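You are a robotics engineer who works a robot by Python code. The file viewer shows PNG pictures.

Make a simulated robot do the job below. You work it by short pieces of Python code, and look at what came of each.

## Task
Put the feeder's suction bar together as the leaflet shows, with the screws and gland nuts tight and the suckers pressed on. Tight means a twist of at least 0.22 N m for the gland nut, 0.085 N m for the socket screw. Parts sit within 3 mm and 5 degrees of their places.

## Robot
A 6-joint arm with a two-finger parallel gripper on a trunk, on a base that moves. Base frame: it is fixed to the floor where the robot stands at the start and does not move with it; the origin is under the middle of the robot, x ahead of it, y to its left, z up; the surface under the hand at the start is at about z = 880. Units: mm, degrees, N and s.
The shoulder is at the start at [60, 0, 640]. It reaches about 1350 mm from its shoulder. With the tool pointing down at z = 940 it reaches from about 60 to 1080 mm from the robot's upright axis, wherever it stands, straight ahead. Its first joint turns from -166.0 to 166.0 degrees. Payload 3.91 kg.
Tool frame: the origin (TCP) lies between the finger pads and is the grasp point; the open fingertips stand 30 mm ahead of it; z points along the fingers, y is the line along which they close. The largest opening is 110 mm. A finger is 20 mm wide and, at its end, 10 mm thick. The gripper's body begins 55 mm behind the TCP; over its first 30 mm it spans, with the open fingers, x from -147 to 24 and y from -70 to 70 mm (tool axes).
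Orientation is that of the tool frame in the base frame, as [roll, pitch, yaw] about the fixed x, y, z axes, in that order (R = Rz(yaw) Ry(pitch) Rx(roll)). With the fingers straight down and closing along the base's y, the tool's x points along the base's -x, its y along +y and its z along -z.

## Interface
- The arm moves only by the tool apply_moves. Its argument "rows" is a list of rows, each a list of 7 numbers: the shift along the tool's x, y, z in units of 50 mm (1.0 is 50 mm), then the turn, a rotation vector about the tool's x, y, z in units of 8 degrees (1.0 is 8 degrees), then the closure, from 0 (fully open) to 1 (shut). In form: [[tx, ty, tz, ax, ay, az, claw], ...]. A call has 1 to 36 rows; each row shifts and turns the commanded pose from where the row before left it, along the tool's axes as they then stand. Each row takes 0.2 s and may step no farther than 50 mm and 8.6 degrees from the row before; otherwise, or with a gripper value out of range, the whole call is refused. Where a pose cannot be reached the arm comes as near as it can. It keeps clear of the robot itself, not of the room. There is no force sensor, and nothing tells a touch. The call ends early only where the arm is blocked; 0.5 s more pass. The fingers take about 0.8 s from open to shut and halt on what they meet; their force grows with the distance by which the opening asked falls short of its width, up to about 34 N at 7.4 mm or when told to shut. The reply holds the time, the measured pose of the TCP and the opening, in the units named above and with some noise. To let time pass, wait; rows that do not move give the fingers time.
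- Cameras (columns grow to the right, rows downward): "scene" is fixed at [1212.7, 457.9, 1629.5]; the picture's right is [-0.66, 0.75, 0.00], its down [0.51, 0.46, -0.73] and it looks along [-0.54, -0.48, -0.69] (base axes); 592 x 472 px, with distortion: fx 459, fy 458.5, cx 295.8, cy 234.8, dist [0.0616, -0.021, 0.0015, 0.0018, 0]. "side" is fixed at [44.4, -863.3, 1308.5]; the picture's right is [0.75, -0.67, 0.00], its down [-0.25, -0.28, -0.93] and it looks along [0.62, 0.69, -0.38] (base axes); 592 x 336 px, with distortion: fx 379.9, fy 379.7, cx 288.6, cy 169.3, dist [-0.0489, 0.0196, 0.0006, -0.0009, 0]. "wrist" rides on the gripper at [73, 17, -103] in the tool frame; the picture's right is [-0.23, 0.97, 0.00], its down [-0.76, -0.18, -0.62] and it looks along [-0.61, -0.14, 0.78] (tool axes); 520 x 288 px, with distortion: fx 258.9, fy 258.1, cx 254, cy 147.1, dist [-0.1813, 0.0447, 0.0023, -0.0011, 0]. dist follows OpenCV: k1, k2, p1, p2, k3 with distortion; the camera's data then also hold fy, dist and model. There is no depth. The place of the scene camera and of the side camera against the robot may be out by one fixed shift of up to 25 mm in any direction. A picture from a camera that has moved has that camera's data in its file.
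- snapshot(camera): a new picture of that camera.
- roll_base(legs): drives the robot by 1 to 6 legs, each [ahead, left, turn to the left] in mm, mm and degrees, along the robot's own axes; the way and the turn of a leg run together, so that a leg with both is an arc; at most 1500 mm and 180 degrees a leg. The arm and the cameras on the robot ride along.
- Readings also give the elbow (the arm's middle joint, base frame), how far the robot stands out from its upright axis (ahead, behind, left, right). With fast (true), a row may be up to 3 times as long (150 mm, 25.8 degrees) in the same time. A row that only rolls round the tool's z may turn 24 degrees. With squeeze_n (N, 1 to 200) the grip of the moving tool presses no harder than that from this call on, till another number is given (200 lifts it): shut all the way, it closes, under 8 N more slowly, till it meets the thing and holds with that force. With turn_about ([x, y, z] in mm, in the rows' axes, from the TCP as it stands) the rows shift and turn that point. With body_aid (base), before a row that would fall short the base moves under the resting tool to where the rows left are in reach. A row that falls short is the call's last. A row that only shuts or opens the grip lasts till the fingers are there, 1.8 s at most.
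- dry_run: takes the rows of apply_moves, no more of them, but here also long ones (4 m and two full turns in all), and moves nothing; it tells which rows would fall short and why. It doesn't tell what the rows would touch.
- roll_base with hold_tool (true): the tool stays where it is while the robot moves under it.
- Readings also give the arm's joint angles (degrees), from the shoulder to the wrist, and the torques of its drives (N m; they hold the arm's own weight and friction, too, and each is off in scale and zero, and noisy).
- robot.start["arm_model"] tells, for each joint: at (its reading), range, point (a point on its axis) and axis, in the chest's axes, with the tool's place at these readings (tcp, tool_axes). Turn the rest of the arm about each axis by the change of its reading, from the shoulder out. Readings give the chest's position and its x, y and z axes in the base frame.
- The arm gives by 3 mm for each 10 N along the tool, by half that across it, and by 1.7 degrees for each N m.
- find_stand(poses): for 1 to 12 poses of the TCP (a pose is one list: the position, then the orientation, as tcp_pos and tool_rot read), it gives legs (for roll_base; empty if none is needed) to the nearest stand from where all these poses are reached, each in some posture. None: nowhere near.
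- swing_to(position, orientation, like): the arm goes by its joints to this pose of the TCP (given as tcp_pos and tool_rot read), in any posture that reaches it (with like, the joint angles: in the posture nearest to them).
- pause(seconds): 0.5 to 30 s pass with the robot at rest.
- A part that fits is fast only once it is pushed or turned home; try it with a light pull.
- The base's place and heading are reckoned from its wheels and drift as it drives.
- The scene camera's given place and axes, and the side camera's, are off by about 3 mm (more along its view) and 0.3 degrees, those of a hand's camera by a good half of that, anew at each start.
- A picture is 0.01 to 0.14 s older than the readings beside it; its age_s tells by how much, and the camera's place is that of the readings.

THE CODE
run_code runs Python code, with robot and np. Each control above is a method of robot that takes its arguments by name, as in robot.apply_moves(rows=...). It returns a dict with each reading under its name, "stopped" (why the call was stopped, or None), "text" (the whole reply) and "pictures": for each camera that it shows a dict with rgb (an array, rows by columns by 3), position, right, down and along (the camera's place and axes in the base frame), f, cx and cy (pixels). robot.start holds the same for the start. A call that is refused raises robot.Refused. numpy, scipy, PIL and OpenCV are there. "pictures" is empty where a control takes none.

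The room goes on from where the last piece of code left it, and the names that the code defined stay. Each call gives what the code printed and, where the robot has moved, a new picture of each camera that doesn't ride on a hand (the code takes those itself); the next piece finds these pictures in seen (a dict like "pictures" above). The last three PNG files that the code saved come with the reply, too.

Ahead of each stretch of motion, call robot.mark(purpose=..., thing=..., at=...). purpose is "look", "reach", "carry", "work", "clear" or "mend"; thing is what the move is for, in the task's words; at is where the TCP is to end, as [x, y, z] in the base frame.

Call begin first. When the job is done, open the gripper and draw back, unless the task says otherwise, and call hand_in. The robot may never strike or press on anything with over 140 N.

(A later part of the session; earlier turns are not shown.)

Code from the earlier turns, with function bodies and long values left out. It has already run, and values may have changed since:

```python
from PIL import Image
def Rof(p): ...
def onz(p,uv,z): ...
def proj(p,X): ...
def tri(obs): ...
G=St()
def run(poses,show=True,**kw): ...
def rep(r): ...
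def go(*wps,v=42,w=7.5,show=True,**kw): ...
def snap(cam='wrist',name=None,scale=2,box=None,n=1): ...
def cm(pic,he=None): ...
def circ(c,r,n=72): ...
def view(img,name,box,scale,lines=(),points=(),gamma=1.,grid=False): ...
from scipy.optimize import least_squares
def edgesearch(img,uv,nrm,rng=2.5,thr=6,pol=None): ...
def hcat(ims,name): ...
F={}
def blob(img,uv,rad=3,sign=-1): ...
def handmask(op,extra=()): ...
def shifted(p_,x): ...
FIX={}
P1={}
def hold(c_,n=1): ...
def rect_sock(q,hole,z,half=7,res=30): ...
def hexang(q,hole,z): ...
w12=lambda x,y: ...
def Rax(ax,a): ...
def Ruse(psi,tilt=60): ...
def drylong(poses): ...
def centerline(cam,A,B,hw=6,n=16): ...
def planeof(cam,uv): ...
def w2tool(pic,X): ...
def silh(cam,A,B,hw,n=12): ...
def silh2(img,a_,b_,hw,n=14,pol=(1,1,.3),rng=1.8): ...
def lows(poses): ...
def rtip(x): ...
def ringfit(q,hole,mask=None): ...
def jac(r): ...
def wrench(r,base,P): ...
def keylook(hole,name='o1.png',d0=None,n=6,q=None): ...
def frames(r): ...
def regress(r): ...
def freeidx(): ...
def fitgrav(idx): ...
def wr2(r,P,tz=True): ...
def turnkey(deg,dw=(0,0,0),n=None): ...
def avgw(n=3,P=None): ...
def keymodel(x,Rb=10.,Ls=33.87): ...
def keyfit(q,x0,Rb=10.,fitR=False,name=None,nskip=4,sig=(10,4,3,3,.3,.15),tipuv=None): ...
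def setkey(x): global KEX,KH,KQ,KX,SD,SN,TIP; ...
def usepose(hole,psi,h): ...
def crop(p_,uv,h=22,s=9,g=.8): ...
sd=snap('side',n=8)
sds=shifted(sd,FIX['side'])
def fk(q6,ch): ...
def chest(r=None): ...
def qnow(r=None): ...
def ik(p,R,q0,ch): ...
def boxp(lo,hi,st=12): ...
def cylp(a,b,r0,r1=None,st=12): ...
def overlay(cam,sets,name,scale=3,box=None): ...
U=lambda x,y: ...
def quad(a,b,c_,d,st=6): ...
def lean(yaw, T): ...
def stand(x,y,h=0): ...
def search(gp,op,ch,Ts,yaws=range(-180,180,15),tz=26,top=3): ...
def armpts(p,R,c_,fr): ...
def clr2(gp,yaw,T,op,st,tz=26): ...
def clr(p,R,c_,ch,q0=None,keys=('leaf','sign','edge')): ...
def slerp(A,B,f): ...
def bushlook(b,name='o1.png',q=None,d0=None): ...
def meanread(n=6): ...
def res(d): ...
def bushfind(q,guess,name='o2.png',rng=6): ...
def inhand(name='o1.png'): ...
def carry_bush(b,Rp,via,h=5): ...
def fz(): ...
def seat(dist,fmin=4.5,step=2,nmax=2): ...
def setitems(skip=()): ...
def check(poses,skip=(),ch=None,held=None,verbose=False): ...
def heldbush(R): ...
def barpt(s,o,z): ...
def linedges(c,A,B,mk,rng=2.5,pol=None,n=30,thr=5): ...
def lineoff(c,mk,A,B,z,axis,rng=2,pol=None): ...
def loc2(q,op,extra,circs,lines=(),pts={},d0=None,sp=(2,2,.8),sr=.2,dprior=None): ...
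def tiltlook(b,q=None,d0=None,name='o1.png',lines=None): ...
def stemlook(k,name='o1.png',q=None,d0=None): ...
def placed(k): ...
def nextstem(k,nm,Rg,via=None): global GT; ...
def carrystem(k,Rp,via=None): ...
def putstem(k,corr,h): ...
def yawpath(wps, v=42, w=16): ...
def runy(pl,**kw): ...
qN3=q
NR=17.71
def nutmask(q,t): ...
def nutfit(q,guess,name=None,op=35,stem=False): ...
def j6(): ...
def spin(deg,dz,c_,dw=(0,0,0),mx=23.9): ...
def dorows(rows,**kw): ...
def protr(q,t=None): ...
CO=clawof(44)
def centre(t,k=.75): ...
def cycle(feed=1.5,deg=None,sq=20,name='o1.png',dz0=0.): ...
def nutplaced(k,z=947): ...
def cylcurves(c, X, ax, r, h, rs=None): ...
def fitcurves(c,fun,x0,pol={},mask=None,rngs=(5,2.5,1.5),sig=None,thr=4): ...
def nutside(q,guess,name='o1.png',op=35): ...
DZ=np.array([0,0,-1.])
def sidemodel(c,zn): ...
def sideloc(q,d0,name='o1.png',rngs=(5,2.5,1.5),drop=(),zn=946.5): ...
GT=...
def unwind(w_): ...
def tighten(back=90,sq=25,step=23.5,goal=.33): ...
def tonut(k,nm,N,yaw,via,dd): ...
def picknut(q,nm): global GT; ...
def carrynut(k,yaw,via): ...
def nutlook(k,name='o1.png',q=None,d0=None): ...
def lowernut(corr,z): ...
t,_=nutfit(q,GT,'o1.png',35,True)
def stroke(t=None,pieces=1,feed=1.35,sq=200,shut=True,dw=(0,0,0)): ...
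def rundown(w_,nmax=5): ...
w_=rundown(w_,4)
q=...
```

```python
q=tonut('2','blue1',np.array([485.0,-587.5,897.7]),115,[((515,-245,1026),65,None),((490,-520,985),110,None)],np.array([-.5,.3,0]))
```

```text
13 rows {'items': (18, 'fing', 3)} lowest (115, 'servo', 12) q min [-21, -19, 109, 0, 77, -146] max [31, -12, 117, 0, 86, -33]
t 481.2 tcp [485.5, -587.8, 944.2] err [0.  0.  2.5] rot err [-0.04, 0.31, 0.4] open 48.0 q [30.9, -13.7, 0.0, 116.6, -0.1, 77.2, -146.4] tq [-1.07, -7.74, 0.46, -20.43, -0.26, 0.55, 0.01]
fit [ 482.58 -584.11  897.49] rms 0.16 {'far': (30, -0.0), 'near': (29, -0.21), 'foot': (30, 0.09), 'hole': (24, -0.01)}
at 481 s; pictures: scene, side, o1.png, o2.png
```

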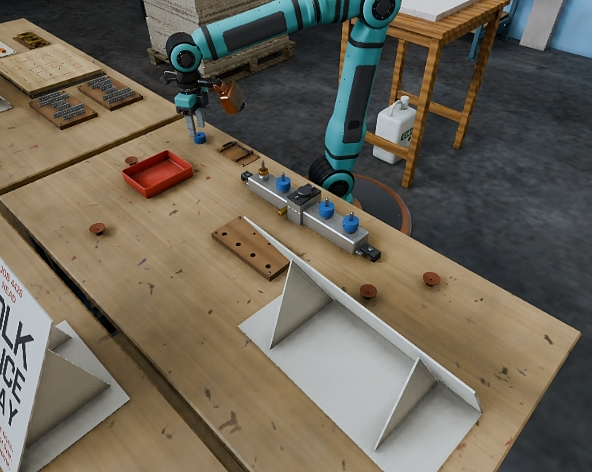

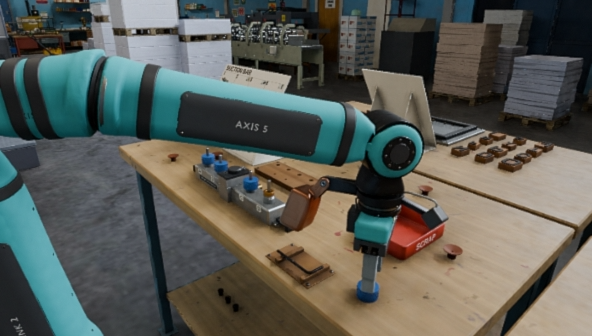

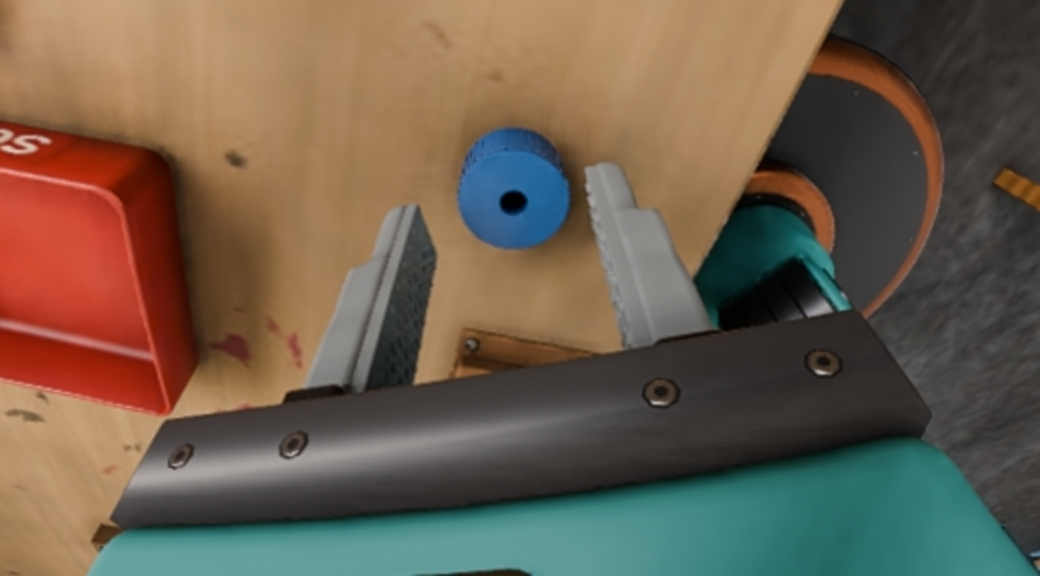

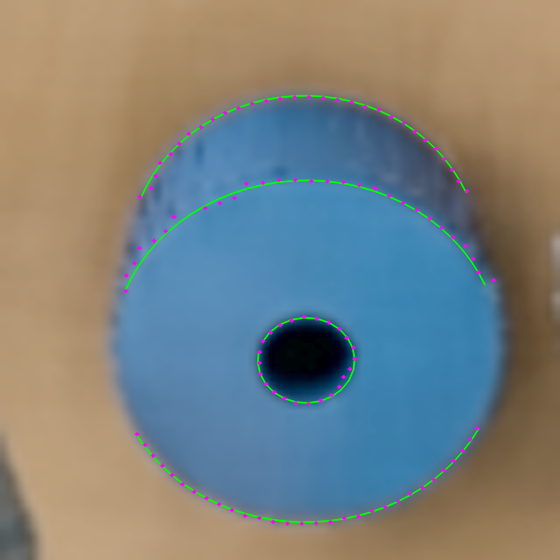

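```python
q1=picknut(q,'blue1')
if 33<G.r['opening']<37 and abs(GT[0])<3:
    DB=np.array([-.3,-1.0,1.5]);LM=['b1f','b2f','r1','r2','db','dt']
    q=carrynut('1',178,[((492,-520,985),130,None)]);q=nutlook('1',q=q,d0=[*DB,-.15,.05,.3])
```

```text
[ -2.88   3.18 -26.61]
t 482.2 tcp [482.6, -585.1, 915.7] err [-0.02 -0.48  0.61] rot err [0.05, 0.36, 0.4] open 45.3 q [30.8, -13.6, 0.0, 119.4, -0.1, 74.4, -146.2] tq [-0.48, -7.43, 1.01, -19.81, -0.28, 0.5, 0.02]
t 483.0 tcp [482.5, -585.0, 915.5] err [-0.12 -0.38  0.41] rot err [0.14, 0.4, 0.6] open 34.6 q [30.7, -13.6, 0.0, 119.4, -0.2, 74.5, -146.1] tq [-0.28, -8.55, 0.88, -20.03, -0.32, 0.69, -0.05]
[ 0.31 -0.14 -0.4  -0.03]
fit [ 0.09 -0.54 16.86] rms 0.16 {'far': (26, 0.0), 'near': (26, -0.26), 'foot': (28, 0.19), 'hole': (24, -0.05)}
11 rows {'items': (21, 'fing', 10), 'held': (15, '', 10)} lowest (110, 'servo', 0) q min [-12, -17, 109, 0, 76, -168] max [31, -14, 117, 0, 86, -146]
t 486.6 tcp [530.7, -264.7, 996.9] err [-2.91 -0.96  1.54] rot err [-0.09, 0.4, 0.3] open 34.6 q [-12.0, -15.1, 0.0, 112.1, 0.1, 83.3, -166.3] tq [-0.1, -7.21, 0.79, -20.24, -0.28, 0.52, -0.05]
[-0.3  -0.38 -0.13 -0.03]
loc2 184 d [-0.09 -1.06  1.29 -0.09  0.37  0.28] tcp [ 533.52 -264.8   996.65] cost 131 ['b1f', 'b2f', 'r1', 'r2', 'db', 'dt']
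nut top - boss axis [  0.09  -0.08 979.79]
at 487 s; pictures: scene, side, o2.png, o1.png
```

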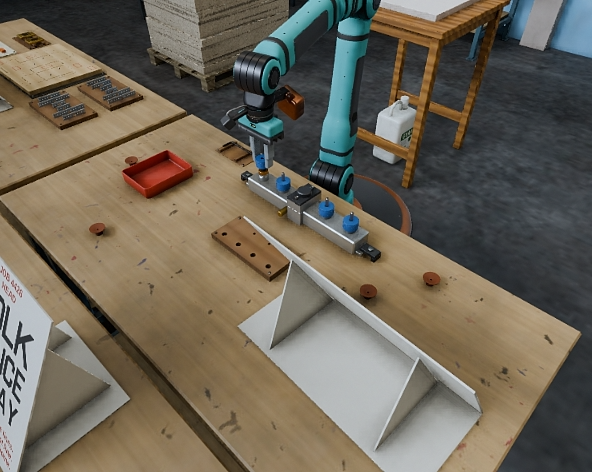

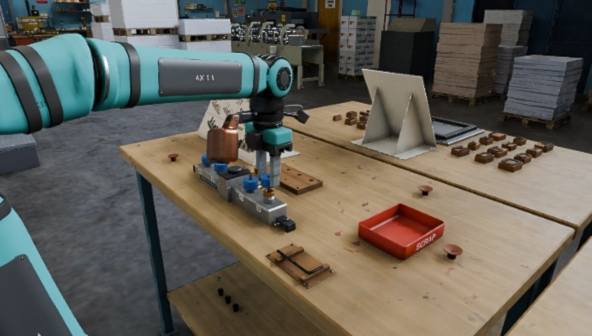

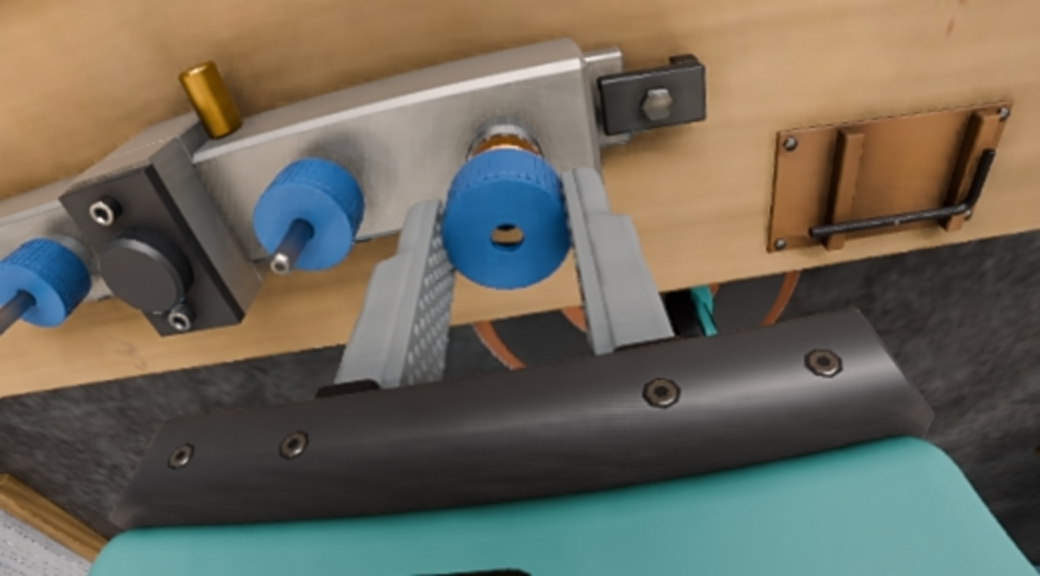

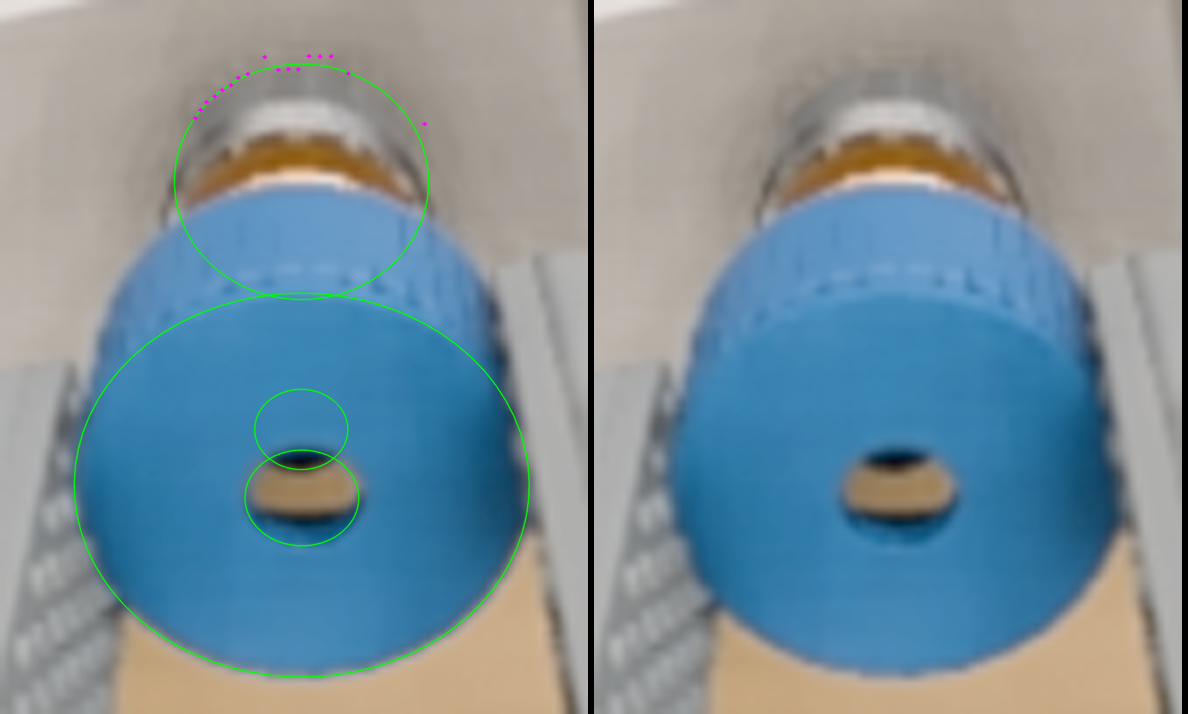

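```python
w_,ok=lowernut((-.2,.2),979.8)
q=snap(n=4);t,_=nutfit(q,GT,'o1.png',35,True);h=protr(q,t)
if ok and h>14.5:
    robot.mark(purpose='work',thing='gland nut',at=(G.p-[0,0,6]).tolist())
    w_=stroke(None,feed=.6,shut=False,dw=(*np.clip(w_[:2]*.1,-.5,.5),0));w_=rundown(w_,4)
```

```text
t 487.1 tcp [530.3, -265.2, 987.1] err [-3.11 -1.66  1.04] rot err [-0.09, 0.4, 0.3] open 34.6 q [-12.1, -15.1, 0.0, 113.1, 0.1, 82.3, -166.3] tq [-1.06, -7.71, 0.96, -20.5, -0.26, 0.58, 0.06]
[ 0.04 -0.55 -0.79  0.07]
t 488.0 tcp [531.8, -263.6, 971.1] err [-1.61 -0.06  0.54] rot err [0.01, 0.4, 0.3] open 34.0 q [-12.0, -14.8, 0.0, 114.6, 0.1, 80.6, -166.3] tq [0.07, -6.56, 0.58, -19.83, -0.45, 0.62, -0.04]
[-0.16  0.4   0.77 -0.03]
t 488.6 tcp [530.6, -264.5, 969.4] err [-2.81 -0.96  1.04] rot err [0.01, 0.4, 0.3] open 33.9 q [-12.0, -14.8, 0.0, 114.7, 0.2, 80.4, -166.3] tq [1.14, -8.1, 0.51, -19.18, -1.11, 0.83, -0.08]
[ 0.39  3.53  0.74 -0.08]
t 489.1 tcp [530.6, -264.5, 969.3] err [-2.81 -0.96  3.14] rot err [0.11, 0.3, 0.5] open 33.9 q [-12.1, -14.9, 0.0, 114.7, 0.2, 80.3, -166.3] tq [-0.58, -5.45, 0.75, -13.84, -0.7, 1.74, 0.04]
[4.64 2.36 8.64 0.04]
nut top in tool [-1.7  -0.7  18.55] n 30 34 16 rms 0.18
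  c [ 531.74 -262.78  947.61] r 17.71 rms 0.00 n None
  c [ 531.74 -262.78  947.61] r 4.43 rms 0.00 n None
stem stands out 17.5 (score 49, side 0.8 px)
  J6 167 F,Tz [ 2.01 -0.88  2.32  0.04] open 33.6
nut top in tool [-1.5  -0.51 17.57] n 36 34 16 rms 0.18
stem stands out 18.7 (score 52, side 0.3 px)
  J6 168 F,Tz [ 9.08  3.19  2.34 -0.01] open 33.6
nut top in tool [-1.18 -1.28 16.78] n 34 34 16 rms 0.32
stem stands out 20.3 (score 59, side 0.5 px)
  J6 167 F,Tz [ 2.67 -1.26 -0.46 -0.01] open 34.8
nut top in tool [ 0.5   0.39 16.23] n 41 37 16 rms 0.29
stem stands out 21.9 (score 61, side 0.5 px)
  J6 -100 F,Tz [-1.79  2.1   0.63 -0.08] open 35.1
  J6 -34 F,Tz [-0.51  1.45 -0.02  0.25] open 33.9
   J6 -23 F,Tz [-0.11  1.19 -0.43  0.31] open 35.0
nut top in tool [-0.34 -0.51 15.72] n 29 31 16 rms 0.28
  c [ 534.41 -263.43  946.61] r 17.71 rms 0.00 n None
  c [ 534.41 -263.43  946.61] r 4.43 rms 0.00 n None
stem stands out 23.5 (score 63, side -1.1 px)
t 515.7 tcp [530.4, -265.0, 963.4] err [-3.44 -1.79  1.07] rot err [0.19, 0.25, 0.9] open 35.0 q [-12.1, -14.8, 0.0, 115.3, 0.2, 79.7, -23.1] tq [0.7, -6.83, 0.75, -20.92, -0.41, 0.38, 0.3]
at 516 s; pictures: scene, side, o1.png
```

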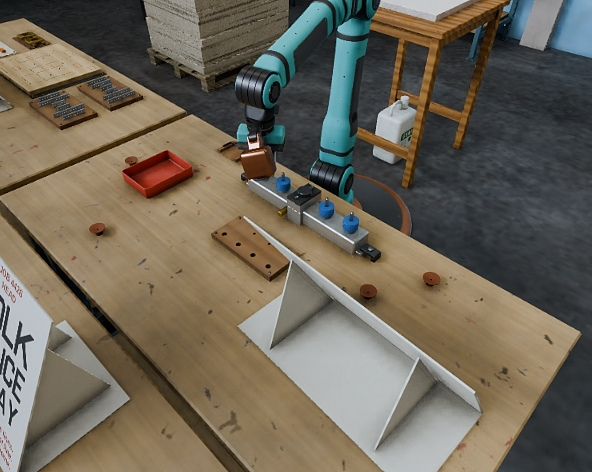

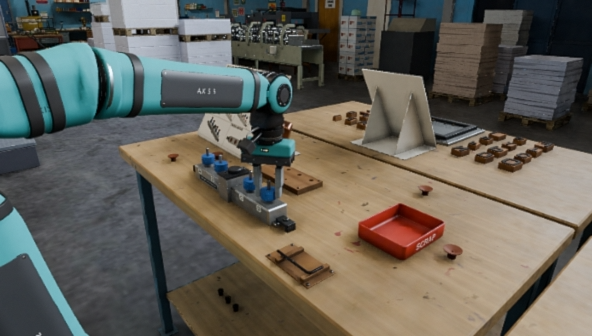

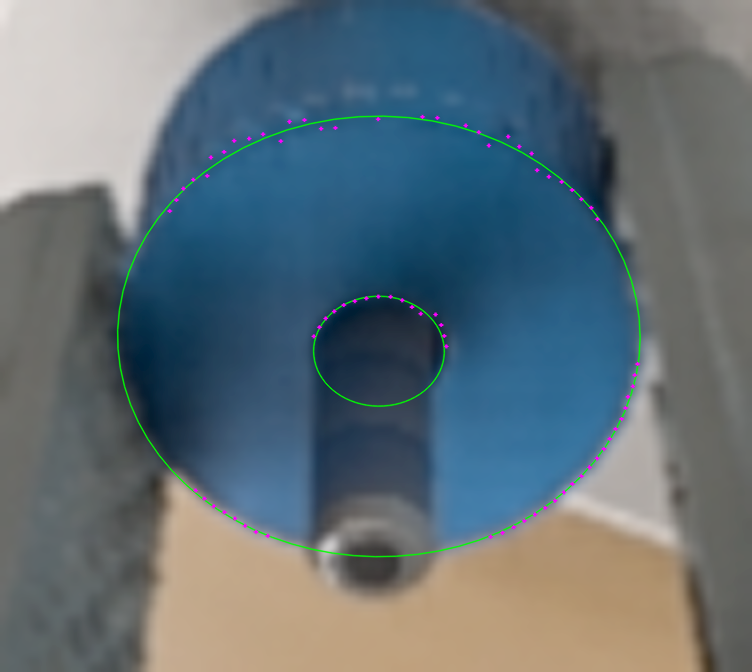

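```python
for i in range(4):
    dorows(spin(8,0,1),show=False);w_=fz();print('J6 %.0f'%j6(),w_,G.r['opening'])
    if w_[3]>.36: break
# suckers in stored pictures
def cr(pid,uv,h=26,s=7): return crop(G.pics[pid],uv,h,s,.7)
Image.fromarray(np.vstack([np.hstack([crop(qN3,U(1395,250),26,7,.7),cr(152,U(85,185)),cr(111-1,U(280,490)),cr(108,U(1133,400))]),np.hstack([crop(sd,proj(sds,np.array(P1['suckA'])-[0,0,8]).ravel(),13,14,.7),crop(sd,proj(sds,np.array(P1['suckB'])-[0,0,8]).ravel(),13,14,.7),crop(G.pics[168] if len(G.pics)>168 else qN3,U(1178,128),26,7,.7),crop(qN3,U(105,250),26,7,.7)])])).save('o1.png')
print([(p_['id'],np.round(p_['cmd'][0]).tolist()) for p_ in G.pics[158:172]])
```

```text
J6 -15 [ 0.91 -0.36  0.3   0.25] 35.0
J6 -7 [ 1.26 -1.23 -0.28 -0.02] 34.2
J6 0 [ 1.62 -0.14  0.61  0.54] 33.5
[(158, [549.0, 26.0, 964.0]), (159, [550.0, 25.0, 964.0]), (160, [550.0, 25.0, 962.0]), (161, [550.0, 25.0, 962.0]), (162, [549.0, 25.0, 961.0]), (163, [992.0, 114.0, 932.0]), (164, [996.0, 140.0, 912.0]), (165, [529.0, -52.0, 995.0]), (166, [531.0, -51.0, 991.0]), (167, [531.0, -51.0, 986.0]), (168, [531.0, -51.0, 963.0]), (169, [546.0, -47.0, 966.0]), (170, [545.0, -48.0, 964.0]), (171, [546.0, -47.0, 963.0])]
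at 518 s; pictures: scene, side, o1.png
```

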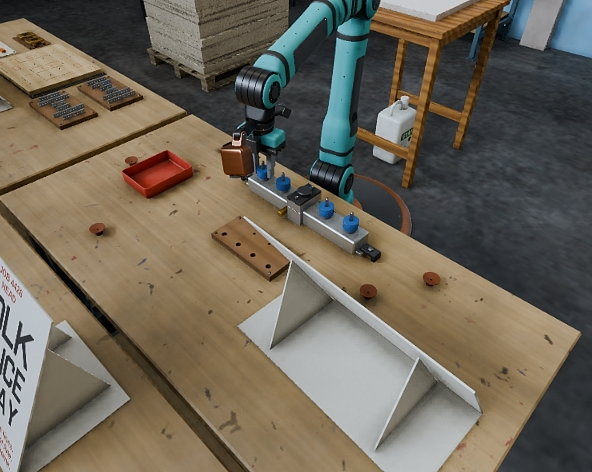

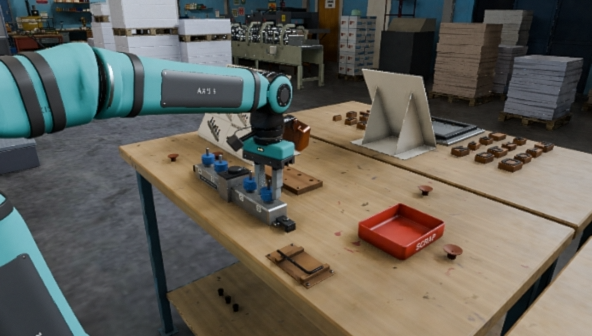

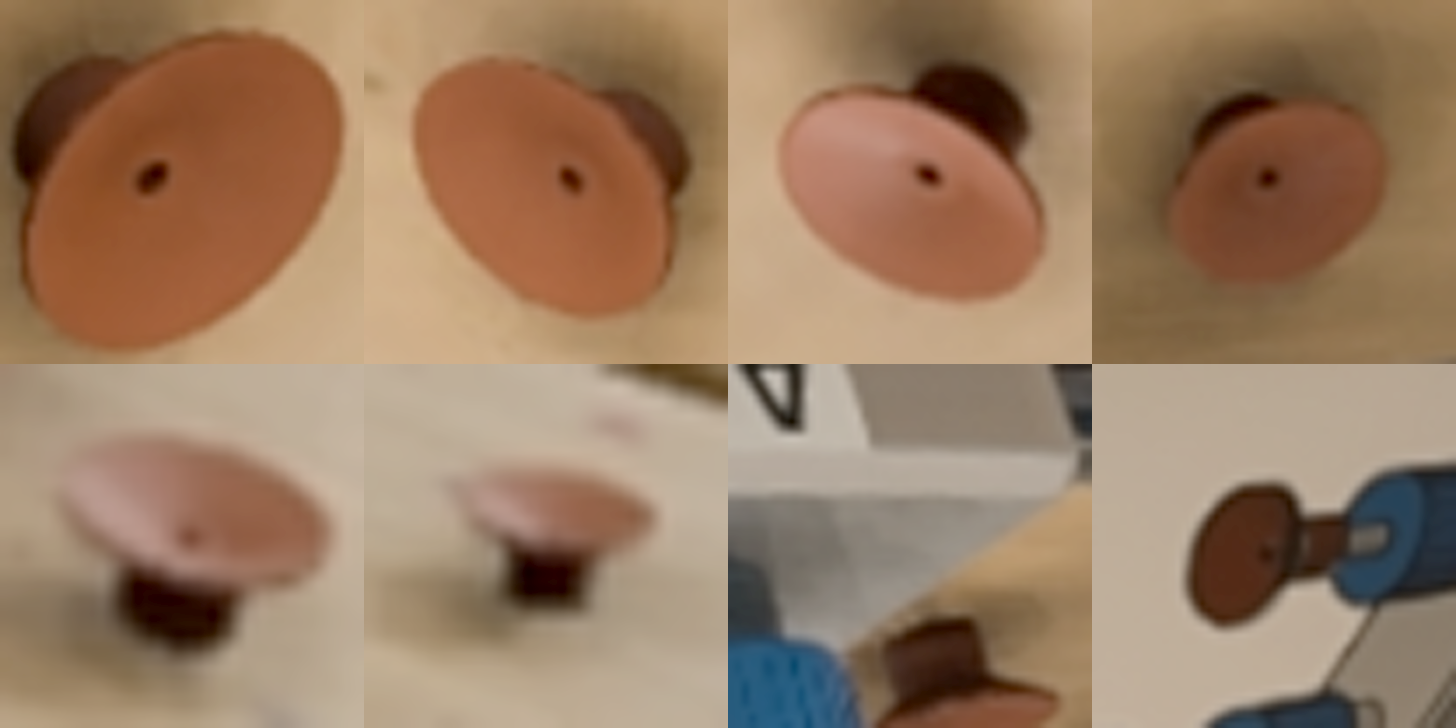

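```python
nutplaced('1');print(G.yaw)
robot.mark(purpose='clear',thing='gland nut',at=(G.p+[0,0,52]).tolist());dorows(hold(CO),show=False)
runy(yawpath([(G.p+[0,0,52],4,None)]));qT=snap(name='o1.png',scale=3,n=8)
```

```text
10.200000000000074
t 519.5 tcp [530.5, -264.9, 1016.7] err [-3.34 -1.69  2.37] rot err [0.07, 0.41, 0.4] open 43.8 q [-12.1, -15.1, 0.0, 110.1, 0.2, 85.2, 7.7] tq [-0.24, -7.5, 0.8, -20.72, -0.43, 0.36, -0.01]
at 519 s; pictures: scene, side, o1.png
```

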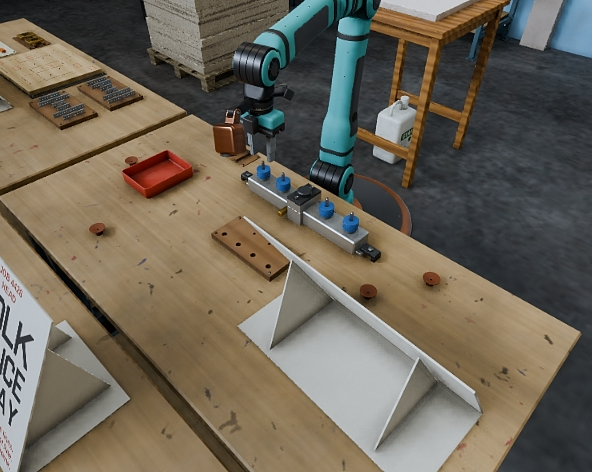

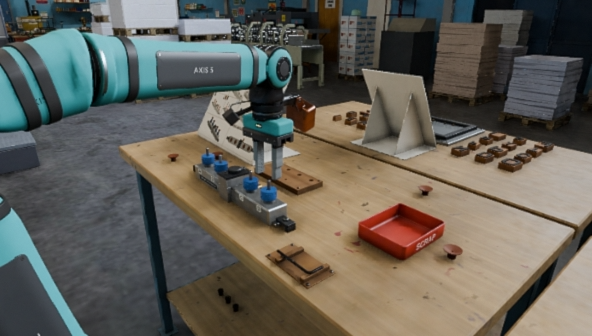

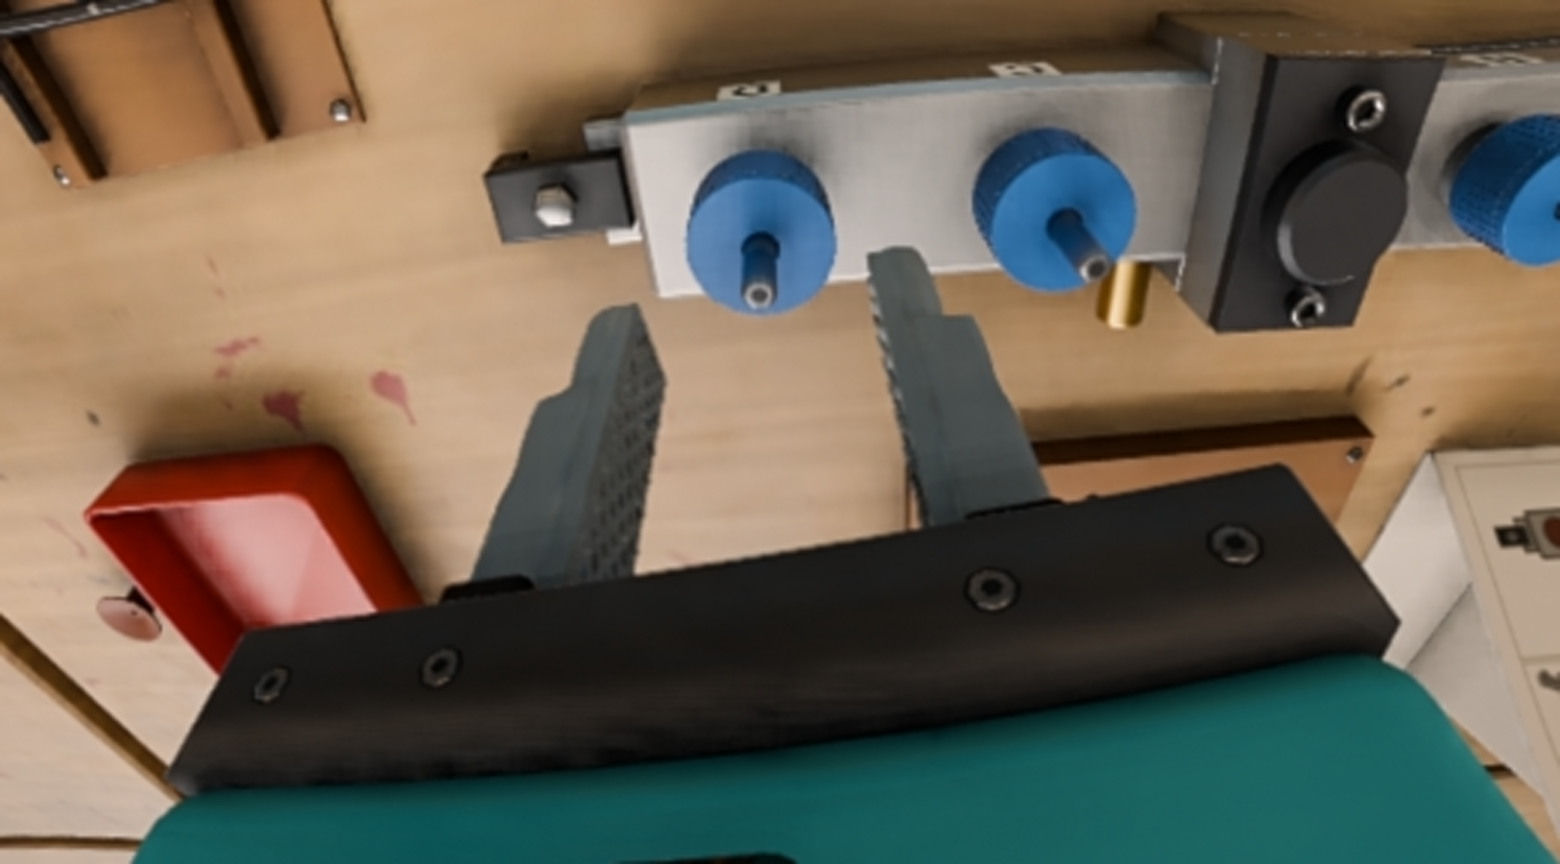

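```python
ZN={k:946.2 for k in '1234'}
def barmodel(c,zs=None,skip=()):
    C={}
    for i,k in enumerate('1234'):
        X=np.array([*F['b'+k]['c'][:2],ZN[k]+(0 if zs is None else zs[i])]);v=(X-c['position'])@Rof(c)
        if v[2]<=0 or np.hypot(v[0],v[1])>1.3*v[2]: continue
        d=cylcurves(c,X,DZ,NR,20.8,17.95)
        for n in('far','near','foot'):
            if k+n not in skip: C['n'+k+n]=d[n]
    for n,r_,m in(('r1',4.8,24),('r2',4.8,24),('dt',16.05,50)):
        v=(F[n]['c']-c['position'])@Rof(c)
        if v[2]>0 and np.hypot(v[0],v[1])<1.3*v[2]: C[n]=circ(F[n]['c'],r_,m)
    return C
def barloc(q,op,extra=(),d0=None,name=None,skip=(),rngs=(4,2,1.5),sz=.25,scale=3):
    d0=G.lastd if d0 is None else d0;x=np.r_[d0,np.zeros(4)];dp=np.r_[DB,-.15,.1,.35,np.zeros(4)];sig=np.array([3,3,1.5,.25,.25,.25,sz,sz,sz,sz])/.4;mk=handmask(op,extra);cam=lambda y:cm(dict(q,d=y[:6]))
    for rng in rngs:
        c=cam(x);ob={}
        for k,P in barmodel(c,x[6:],skip).items():
            uv=proj(c,P);tg=np.gradient(uv,axis=0);tg/=np.linalg.norm(tg,axis=1)[:,None];nr=np.c_[tg[:,1],-tg[:,0]];e,ok=edgesearch(c['rgb'],uv,nr,min(rng,2) if k[0]=='r' or 'near' in k else rng,5,None);ok&=mk(e)
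            if ok.sum()>5: ob[k]=(e,nr,ok)
        def res(y):
            c=cam(y);C=barmodel(c,y[6:],skip);return np.concatenate([(((proj(c,C[k])-e)*nr).sum(1)[ok] if k in C else np.zeros(ok.sum()))*np.sqrt(min(1,8/ok.sum())) for k,(e,nr,ok) in ob.items()]+[(y-dp)/sig])
        o=least_squares(res,x,loss='cauchy',f_scale=.35);x=o.x
    c=cam(x);C=barmodel(c,x[6:],skip);q['d']=x[:6];G.lastd=x[:6].copy();q['zs']=x[6:]
    print('d',x,{k:round(float(np.median(((proj(c,C[k])-v[0])*v[1]).sum(1)[v[2]])),1) for k,v in ob.items() if k in C})
    q['L']=[proj(c,np.vstack([P,P[::-1]])) for P in C.values()];q['E']=[v[0][v[2]] for v in ob.values()]
    if name: view(q['rgb'],name,(0,0,520,190),scale,q['L'],q['E'],.7)
    return c
DB=np.array([-1.5,0,1.8]);c=barloc(qT,44,d0=[*DB,-.15,.1,.35],name='o2.png',sz=1)
t1=blob(qT['rgb'],U(759,294),2,-1);t2=blob(qT['rgb'],U(1096,268),2,-1)
p_=G.pics[184];c2=barloc(p_,35,nutmask(p_,[.1,-.5,16.9]),d0=p_['d'],skip=('1far','1near','1foot'),sz=1);t2b=blob(p_['rgb'],np.array([281,264])/2-.25,2,-1)
X2=tri([(c,t2),(c2,t2b)]);print(X2,X2[0]-F['b2']['c'])
for z in(969,970): print(z,onz(c,t1,z)-F['b1']['c'],onz(c,t2,z)-F['b2']['c'])
```

```text
d [-1.84 -0.17  1.71 -0.12  0.12  0.35  2.09  1.79  0.    0.  ] {'n1far': -0.0, 'n1near': 0.0, 'n1foot': -0.1, 'n2far': -0.2, 'n2near': -0.1, 'n2foot': -0.1, 'r1': -0.1, 'r2': 0.1, 'dt': 0.1}
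d [-0.36 -0.94  1.57 -0.31 -0.02  0.32 -0.    1.87  0.55  0.  ] {'n2far': -0.1, 'n2near': -0.1, 'n2foot': 0.0, 'n3far': -0.0, 'n3near': -0.0, 'n3foot': 0.1, 'r1': -0.3, 'r2': -0.1, 'dt': 0.0}
(array([ 537.2 , -191.9 ,  971.27]), [0.04, 0.04]) [ 0.37 -0.5  37.02]
969 [ 1.62 -0.45 34.83] [ 1.58  0.38 34.74]
970 [ 1.1  -0.36 35.83] [ 1.04 -0.02 35.74]
at 519 s; pictures: o2.png
```

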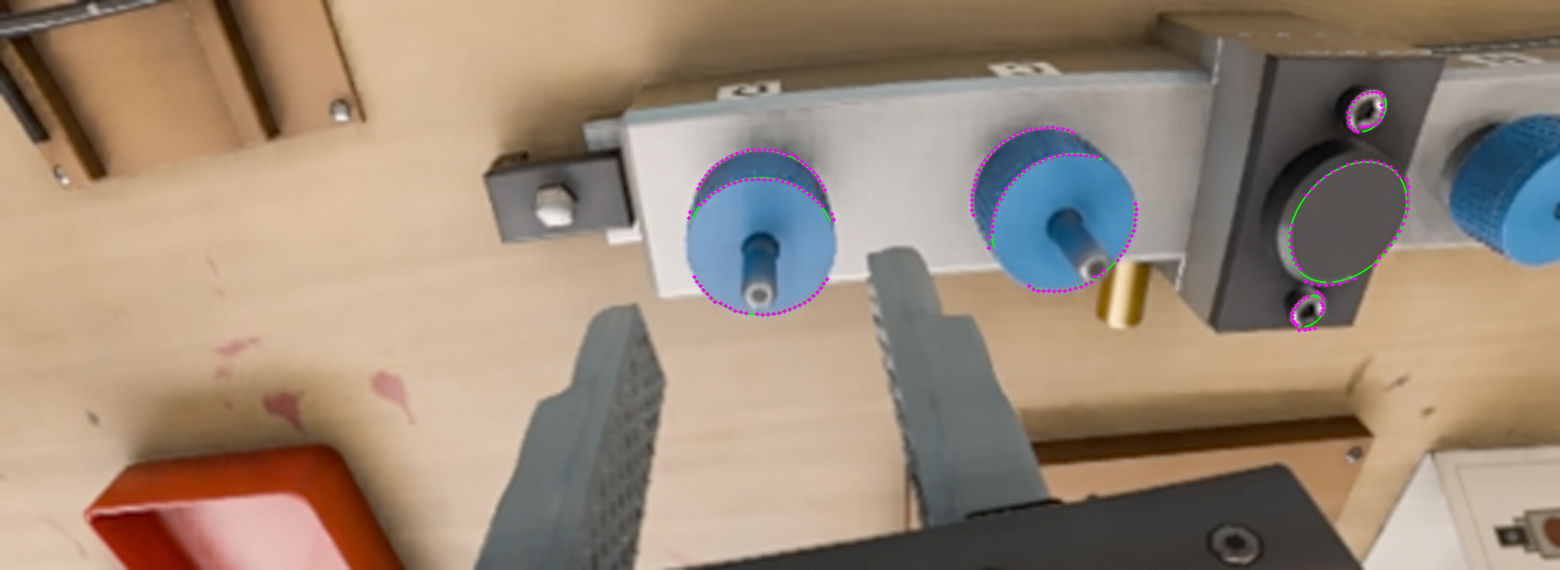

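```python
hcat([view(G.pics[i]['rgb'],None,b,9,gamma=.6) for i,b in[(166,(0,45,45,125)),(167,(0,55,45,135)),(168,(0,85,45,165)),(166,(208,10,275,90))]],'o1.png')
sc=snap('scene',n=12);sd=snap('side',n=12);scs=shifted(sc,FIX['scene']);sds=shifted(sd,FIX['side'])
ims=[]
for c,nm in((scs,'scene'),(sds,'side')):
    LL=[];EE=[]
    for k in '1234':
        B=F['b'+k]['c'];u_=np.array(c['right'])
        fun=lambda y:{n:v for n,v in cylcurves(c,np.array([B[0],B[1],947.])+u_*y[0]+[0,0,y[1]],DZ,NR,20.8,17.95).items() if n!='near'}
        print(nm,k,end=' ');x,L_,E_=fitcurves(c,fun,[0,0],rngs=(1.5,1.2,1));LL+=L_;EE+=E_
    A=np.vstack(LL);ims.append(view(c['rgb'],None,(*(A.min(0)-14),*(A.max(0)+10)),7,LL,gamma=.7))
hcat(ims,'o2.png')
```

```text
scene 1 fit [0.49 0.75] rms 0.16 {'far': (26, 0.11), 'foot': (25, 0.09), 's1': (16, -0.15), 's2': (16, 0.2)}
scene 2 fit [ 0.19 -0.12] rms 0.16 {'far': (26, 0.09), 'foot': (23, 0.01), 's1': (16, 0.3), 's2': (16, -0.05)}
scene 3 fit [ 0.91 -0.56] rms 0.15 {'far': (30, -0.11), 'foot': (23, -0.19), 's1': (16, 0.0), 's2': (16, 0.0)}
scene 4 fit [ 1.44 -1.33] rms 0.15 {'far': (30, 0.01), 'foot': (21, -0.01), 's1': (16, 0.1), 's2': (16, -0.1)}
side 1 fit [-0.83 -0.04] rms 0.15 {'far': (29, -0.1), 'foot': (30, -0.1), 's1': (16, 0.2), 's2': (16, -0.15)}
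side 2 fit [-1.27  0.49] rms 0.29 {'far': (22, -0.12), 'foot': (30, 0.02), 's1': (16, 0.01), 's2': (16, 0.11)}
side 3 fit [-1.76  1.75] rms 0.33 {'far': (27, -0.16), 'foot': (30, -0.11), 's1': (15, -0.02), 's2': (16, -0.12)}
side 4 fit [-0.58  0.95] rms 0.28 {'far': (30, 0.09), 'foot': (28, 0.11), 's1': (16, 0.1), 's2': (16, -0.2)}
at 519 s; pictures: o1.png, o2.png
```

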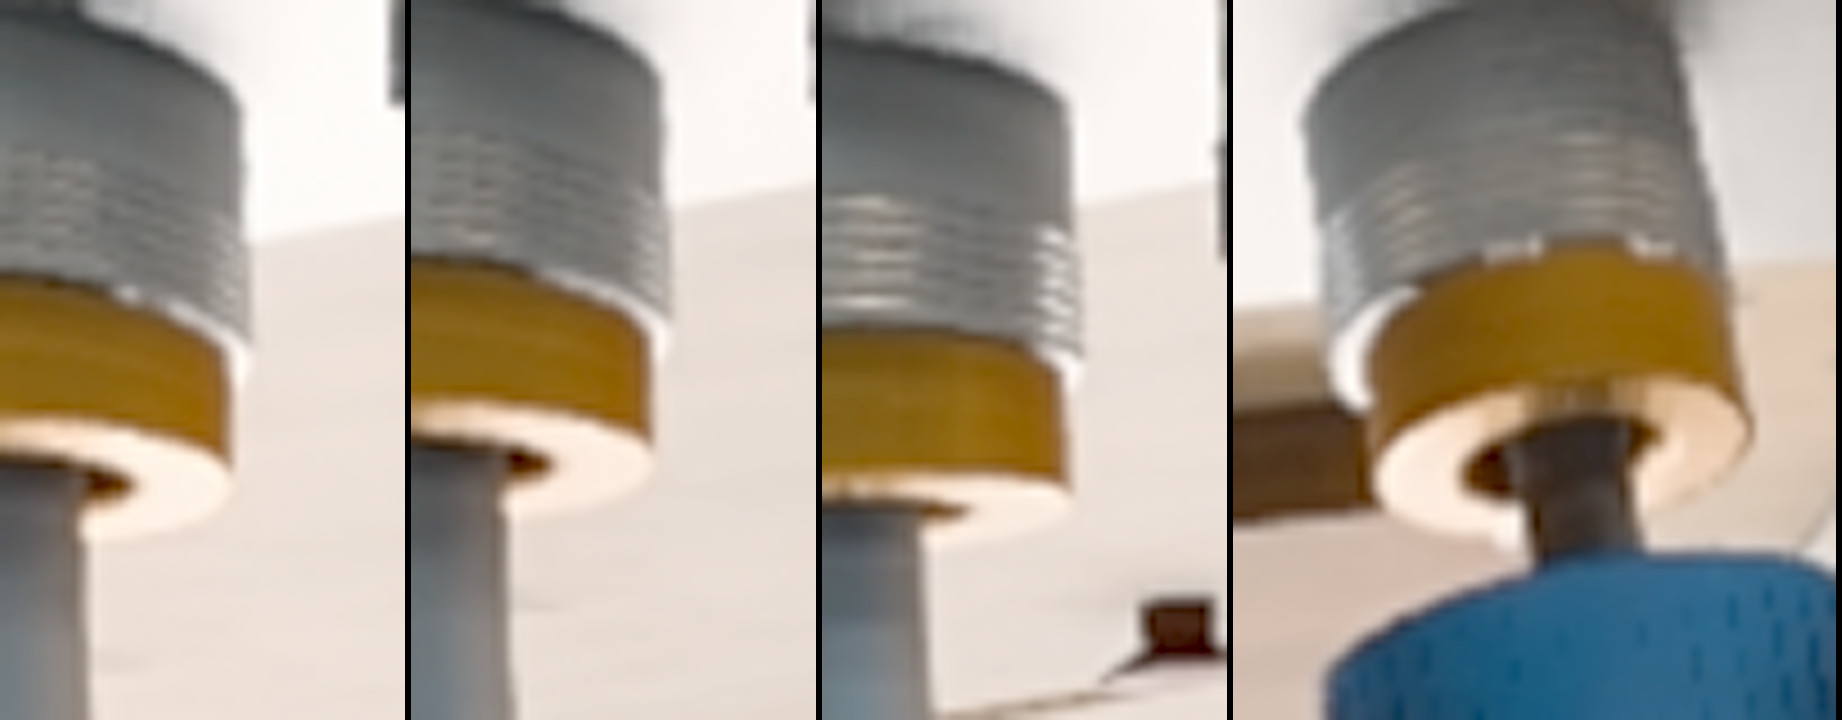

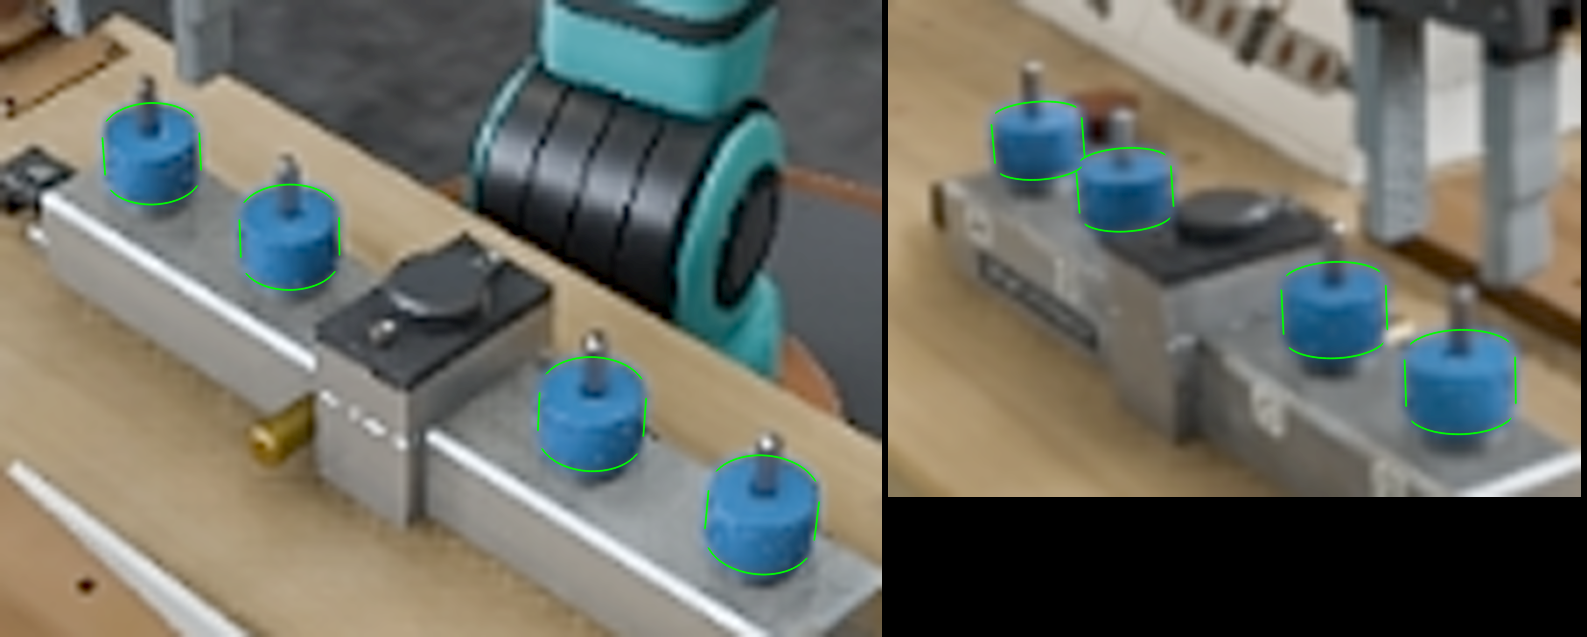

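```python
ZN={k:947.5 for k in '1234'}
SA=np.array([697.3,-629.5,893.5]);dd=np.array([1,0,.5]);hov=SA+[0,0,44]-dd
pl=yawpath([((600,-420,1005),0,None),(hov+[-10,20,25],-5,None),(hov,-5,None)])
if check(pl[0],skip=['suckA'])>=12:
    robot.mark(purpose='reach',thing='sucker',at=(SA+[0,0,26]).tolist());runy(pl);q=snap(name='o1.png',scale=3,n=6)
    q['d']=np.r_[dd,0,0,.3];c=cm(q);uv=proj(c,SA).ravel();view(c['rgb'],'o2.png',(uv[0]-40,uv[1]-45,uv[0]+40,uv[1]+35),10,[proj(c,circ(SA,16.3))],gamma=.7)
```

```text
11 rows {'items': (8, 'fing', 0)} lowest (110, 'servo', 10) q min [-9, -14, 97, 0, 77, -20] max [25, 7, 110, 0, 84, 6]
at 519 s; pictures: none, as the robot has not moved
```

```python
pl=yawpath([((560,-320,1021),2,None),(hov+[-12,30,32],-5,None),(hov+[0,2,10],-5,None),(hov,-5,None)])
if check(pl[0],skip=['suckA'])>=10:
    robot.mark(purpose='reach',thing='sucker',at=(SA+[0,0,26]).tolist());runy(pl);q=snap(name='o1.png',scale=3,n=6)
    q['d']=np.r_[dd,0,0,.3];c=cm(q);uv=proj(c,SA).ravel();view(c['rgb'],'o2.png',(uv[0]-40,uv[1]-45,uv[0]+40,uv[1]+35),10,[proj(c,circ(SA,16.3))],gamma=.7)
```

```text
12 rows {'items': (12, 'fing', 0)} lowest (110, 'servo', 11) q min [-9, -14, 96, 0, 77, -20] max [25, 7, 110, 0, 85, 6]
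t 523.0 tcp [696.1, -629.7, 937.7] err [-0.2 -0.2  0.7] rot err [0.42, 0.27, 0.5] open 43.8 q [24.8, 6.1, 0.0, 97.0, 0.3, 77.1, -20.3] tq [-0.79, -30.63, 0.49, -20.72, -0.26, 0.41, 0.03]
at 523 s; pictures: scene, side, o1.png, o2.png
```

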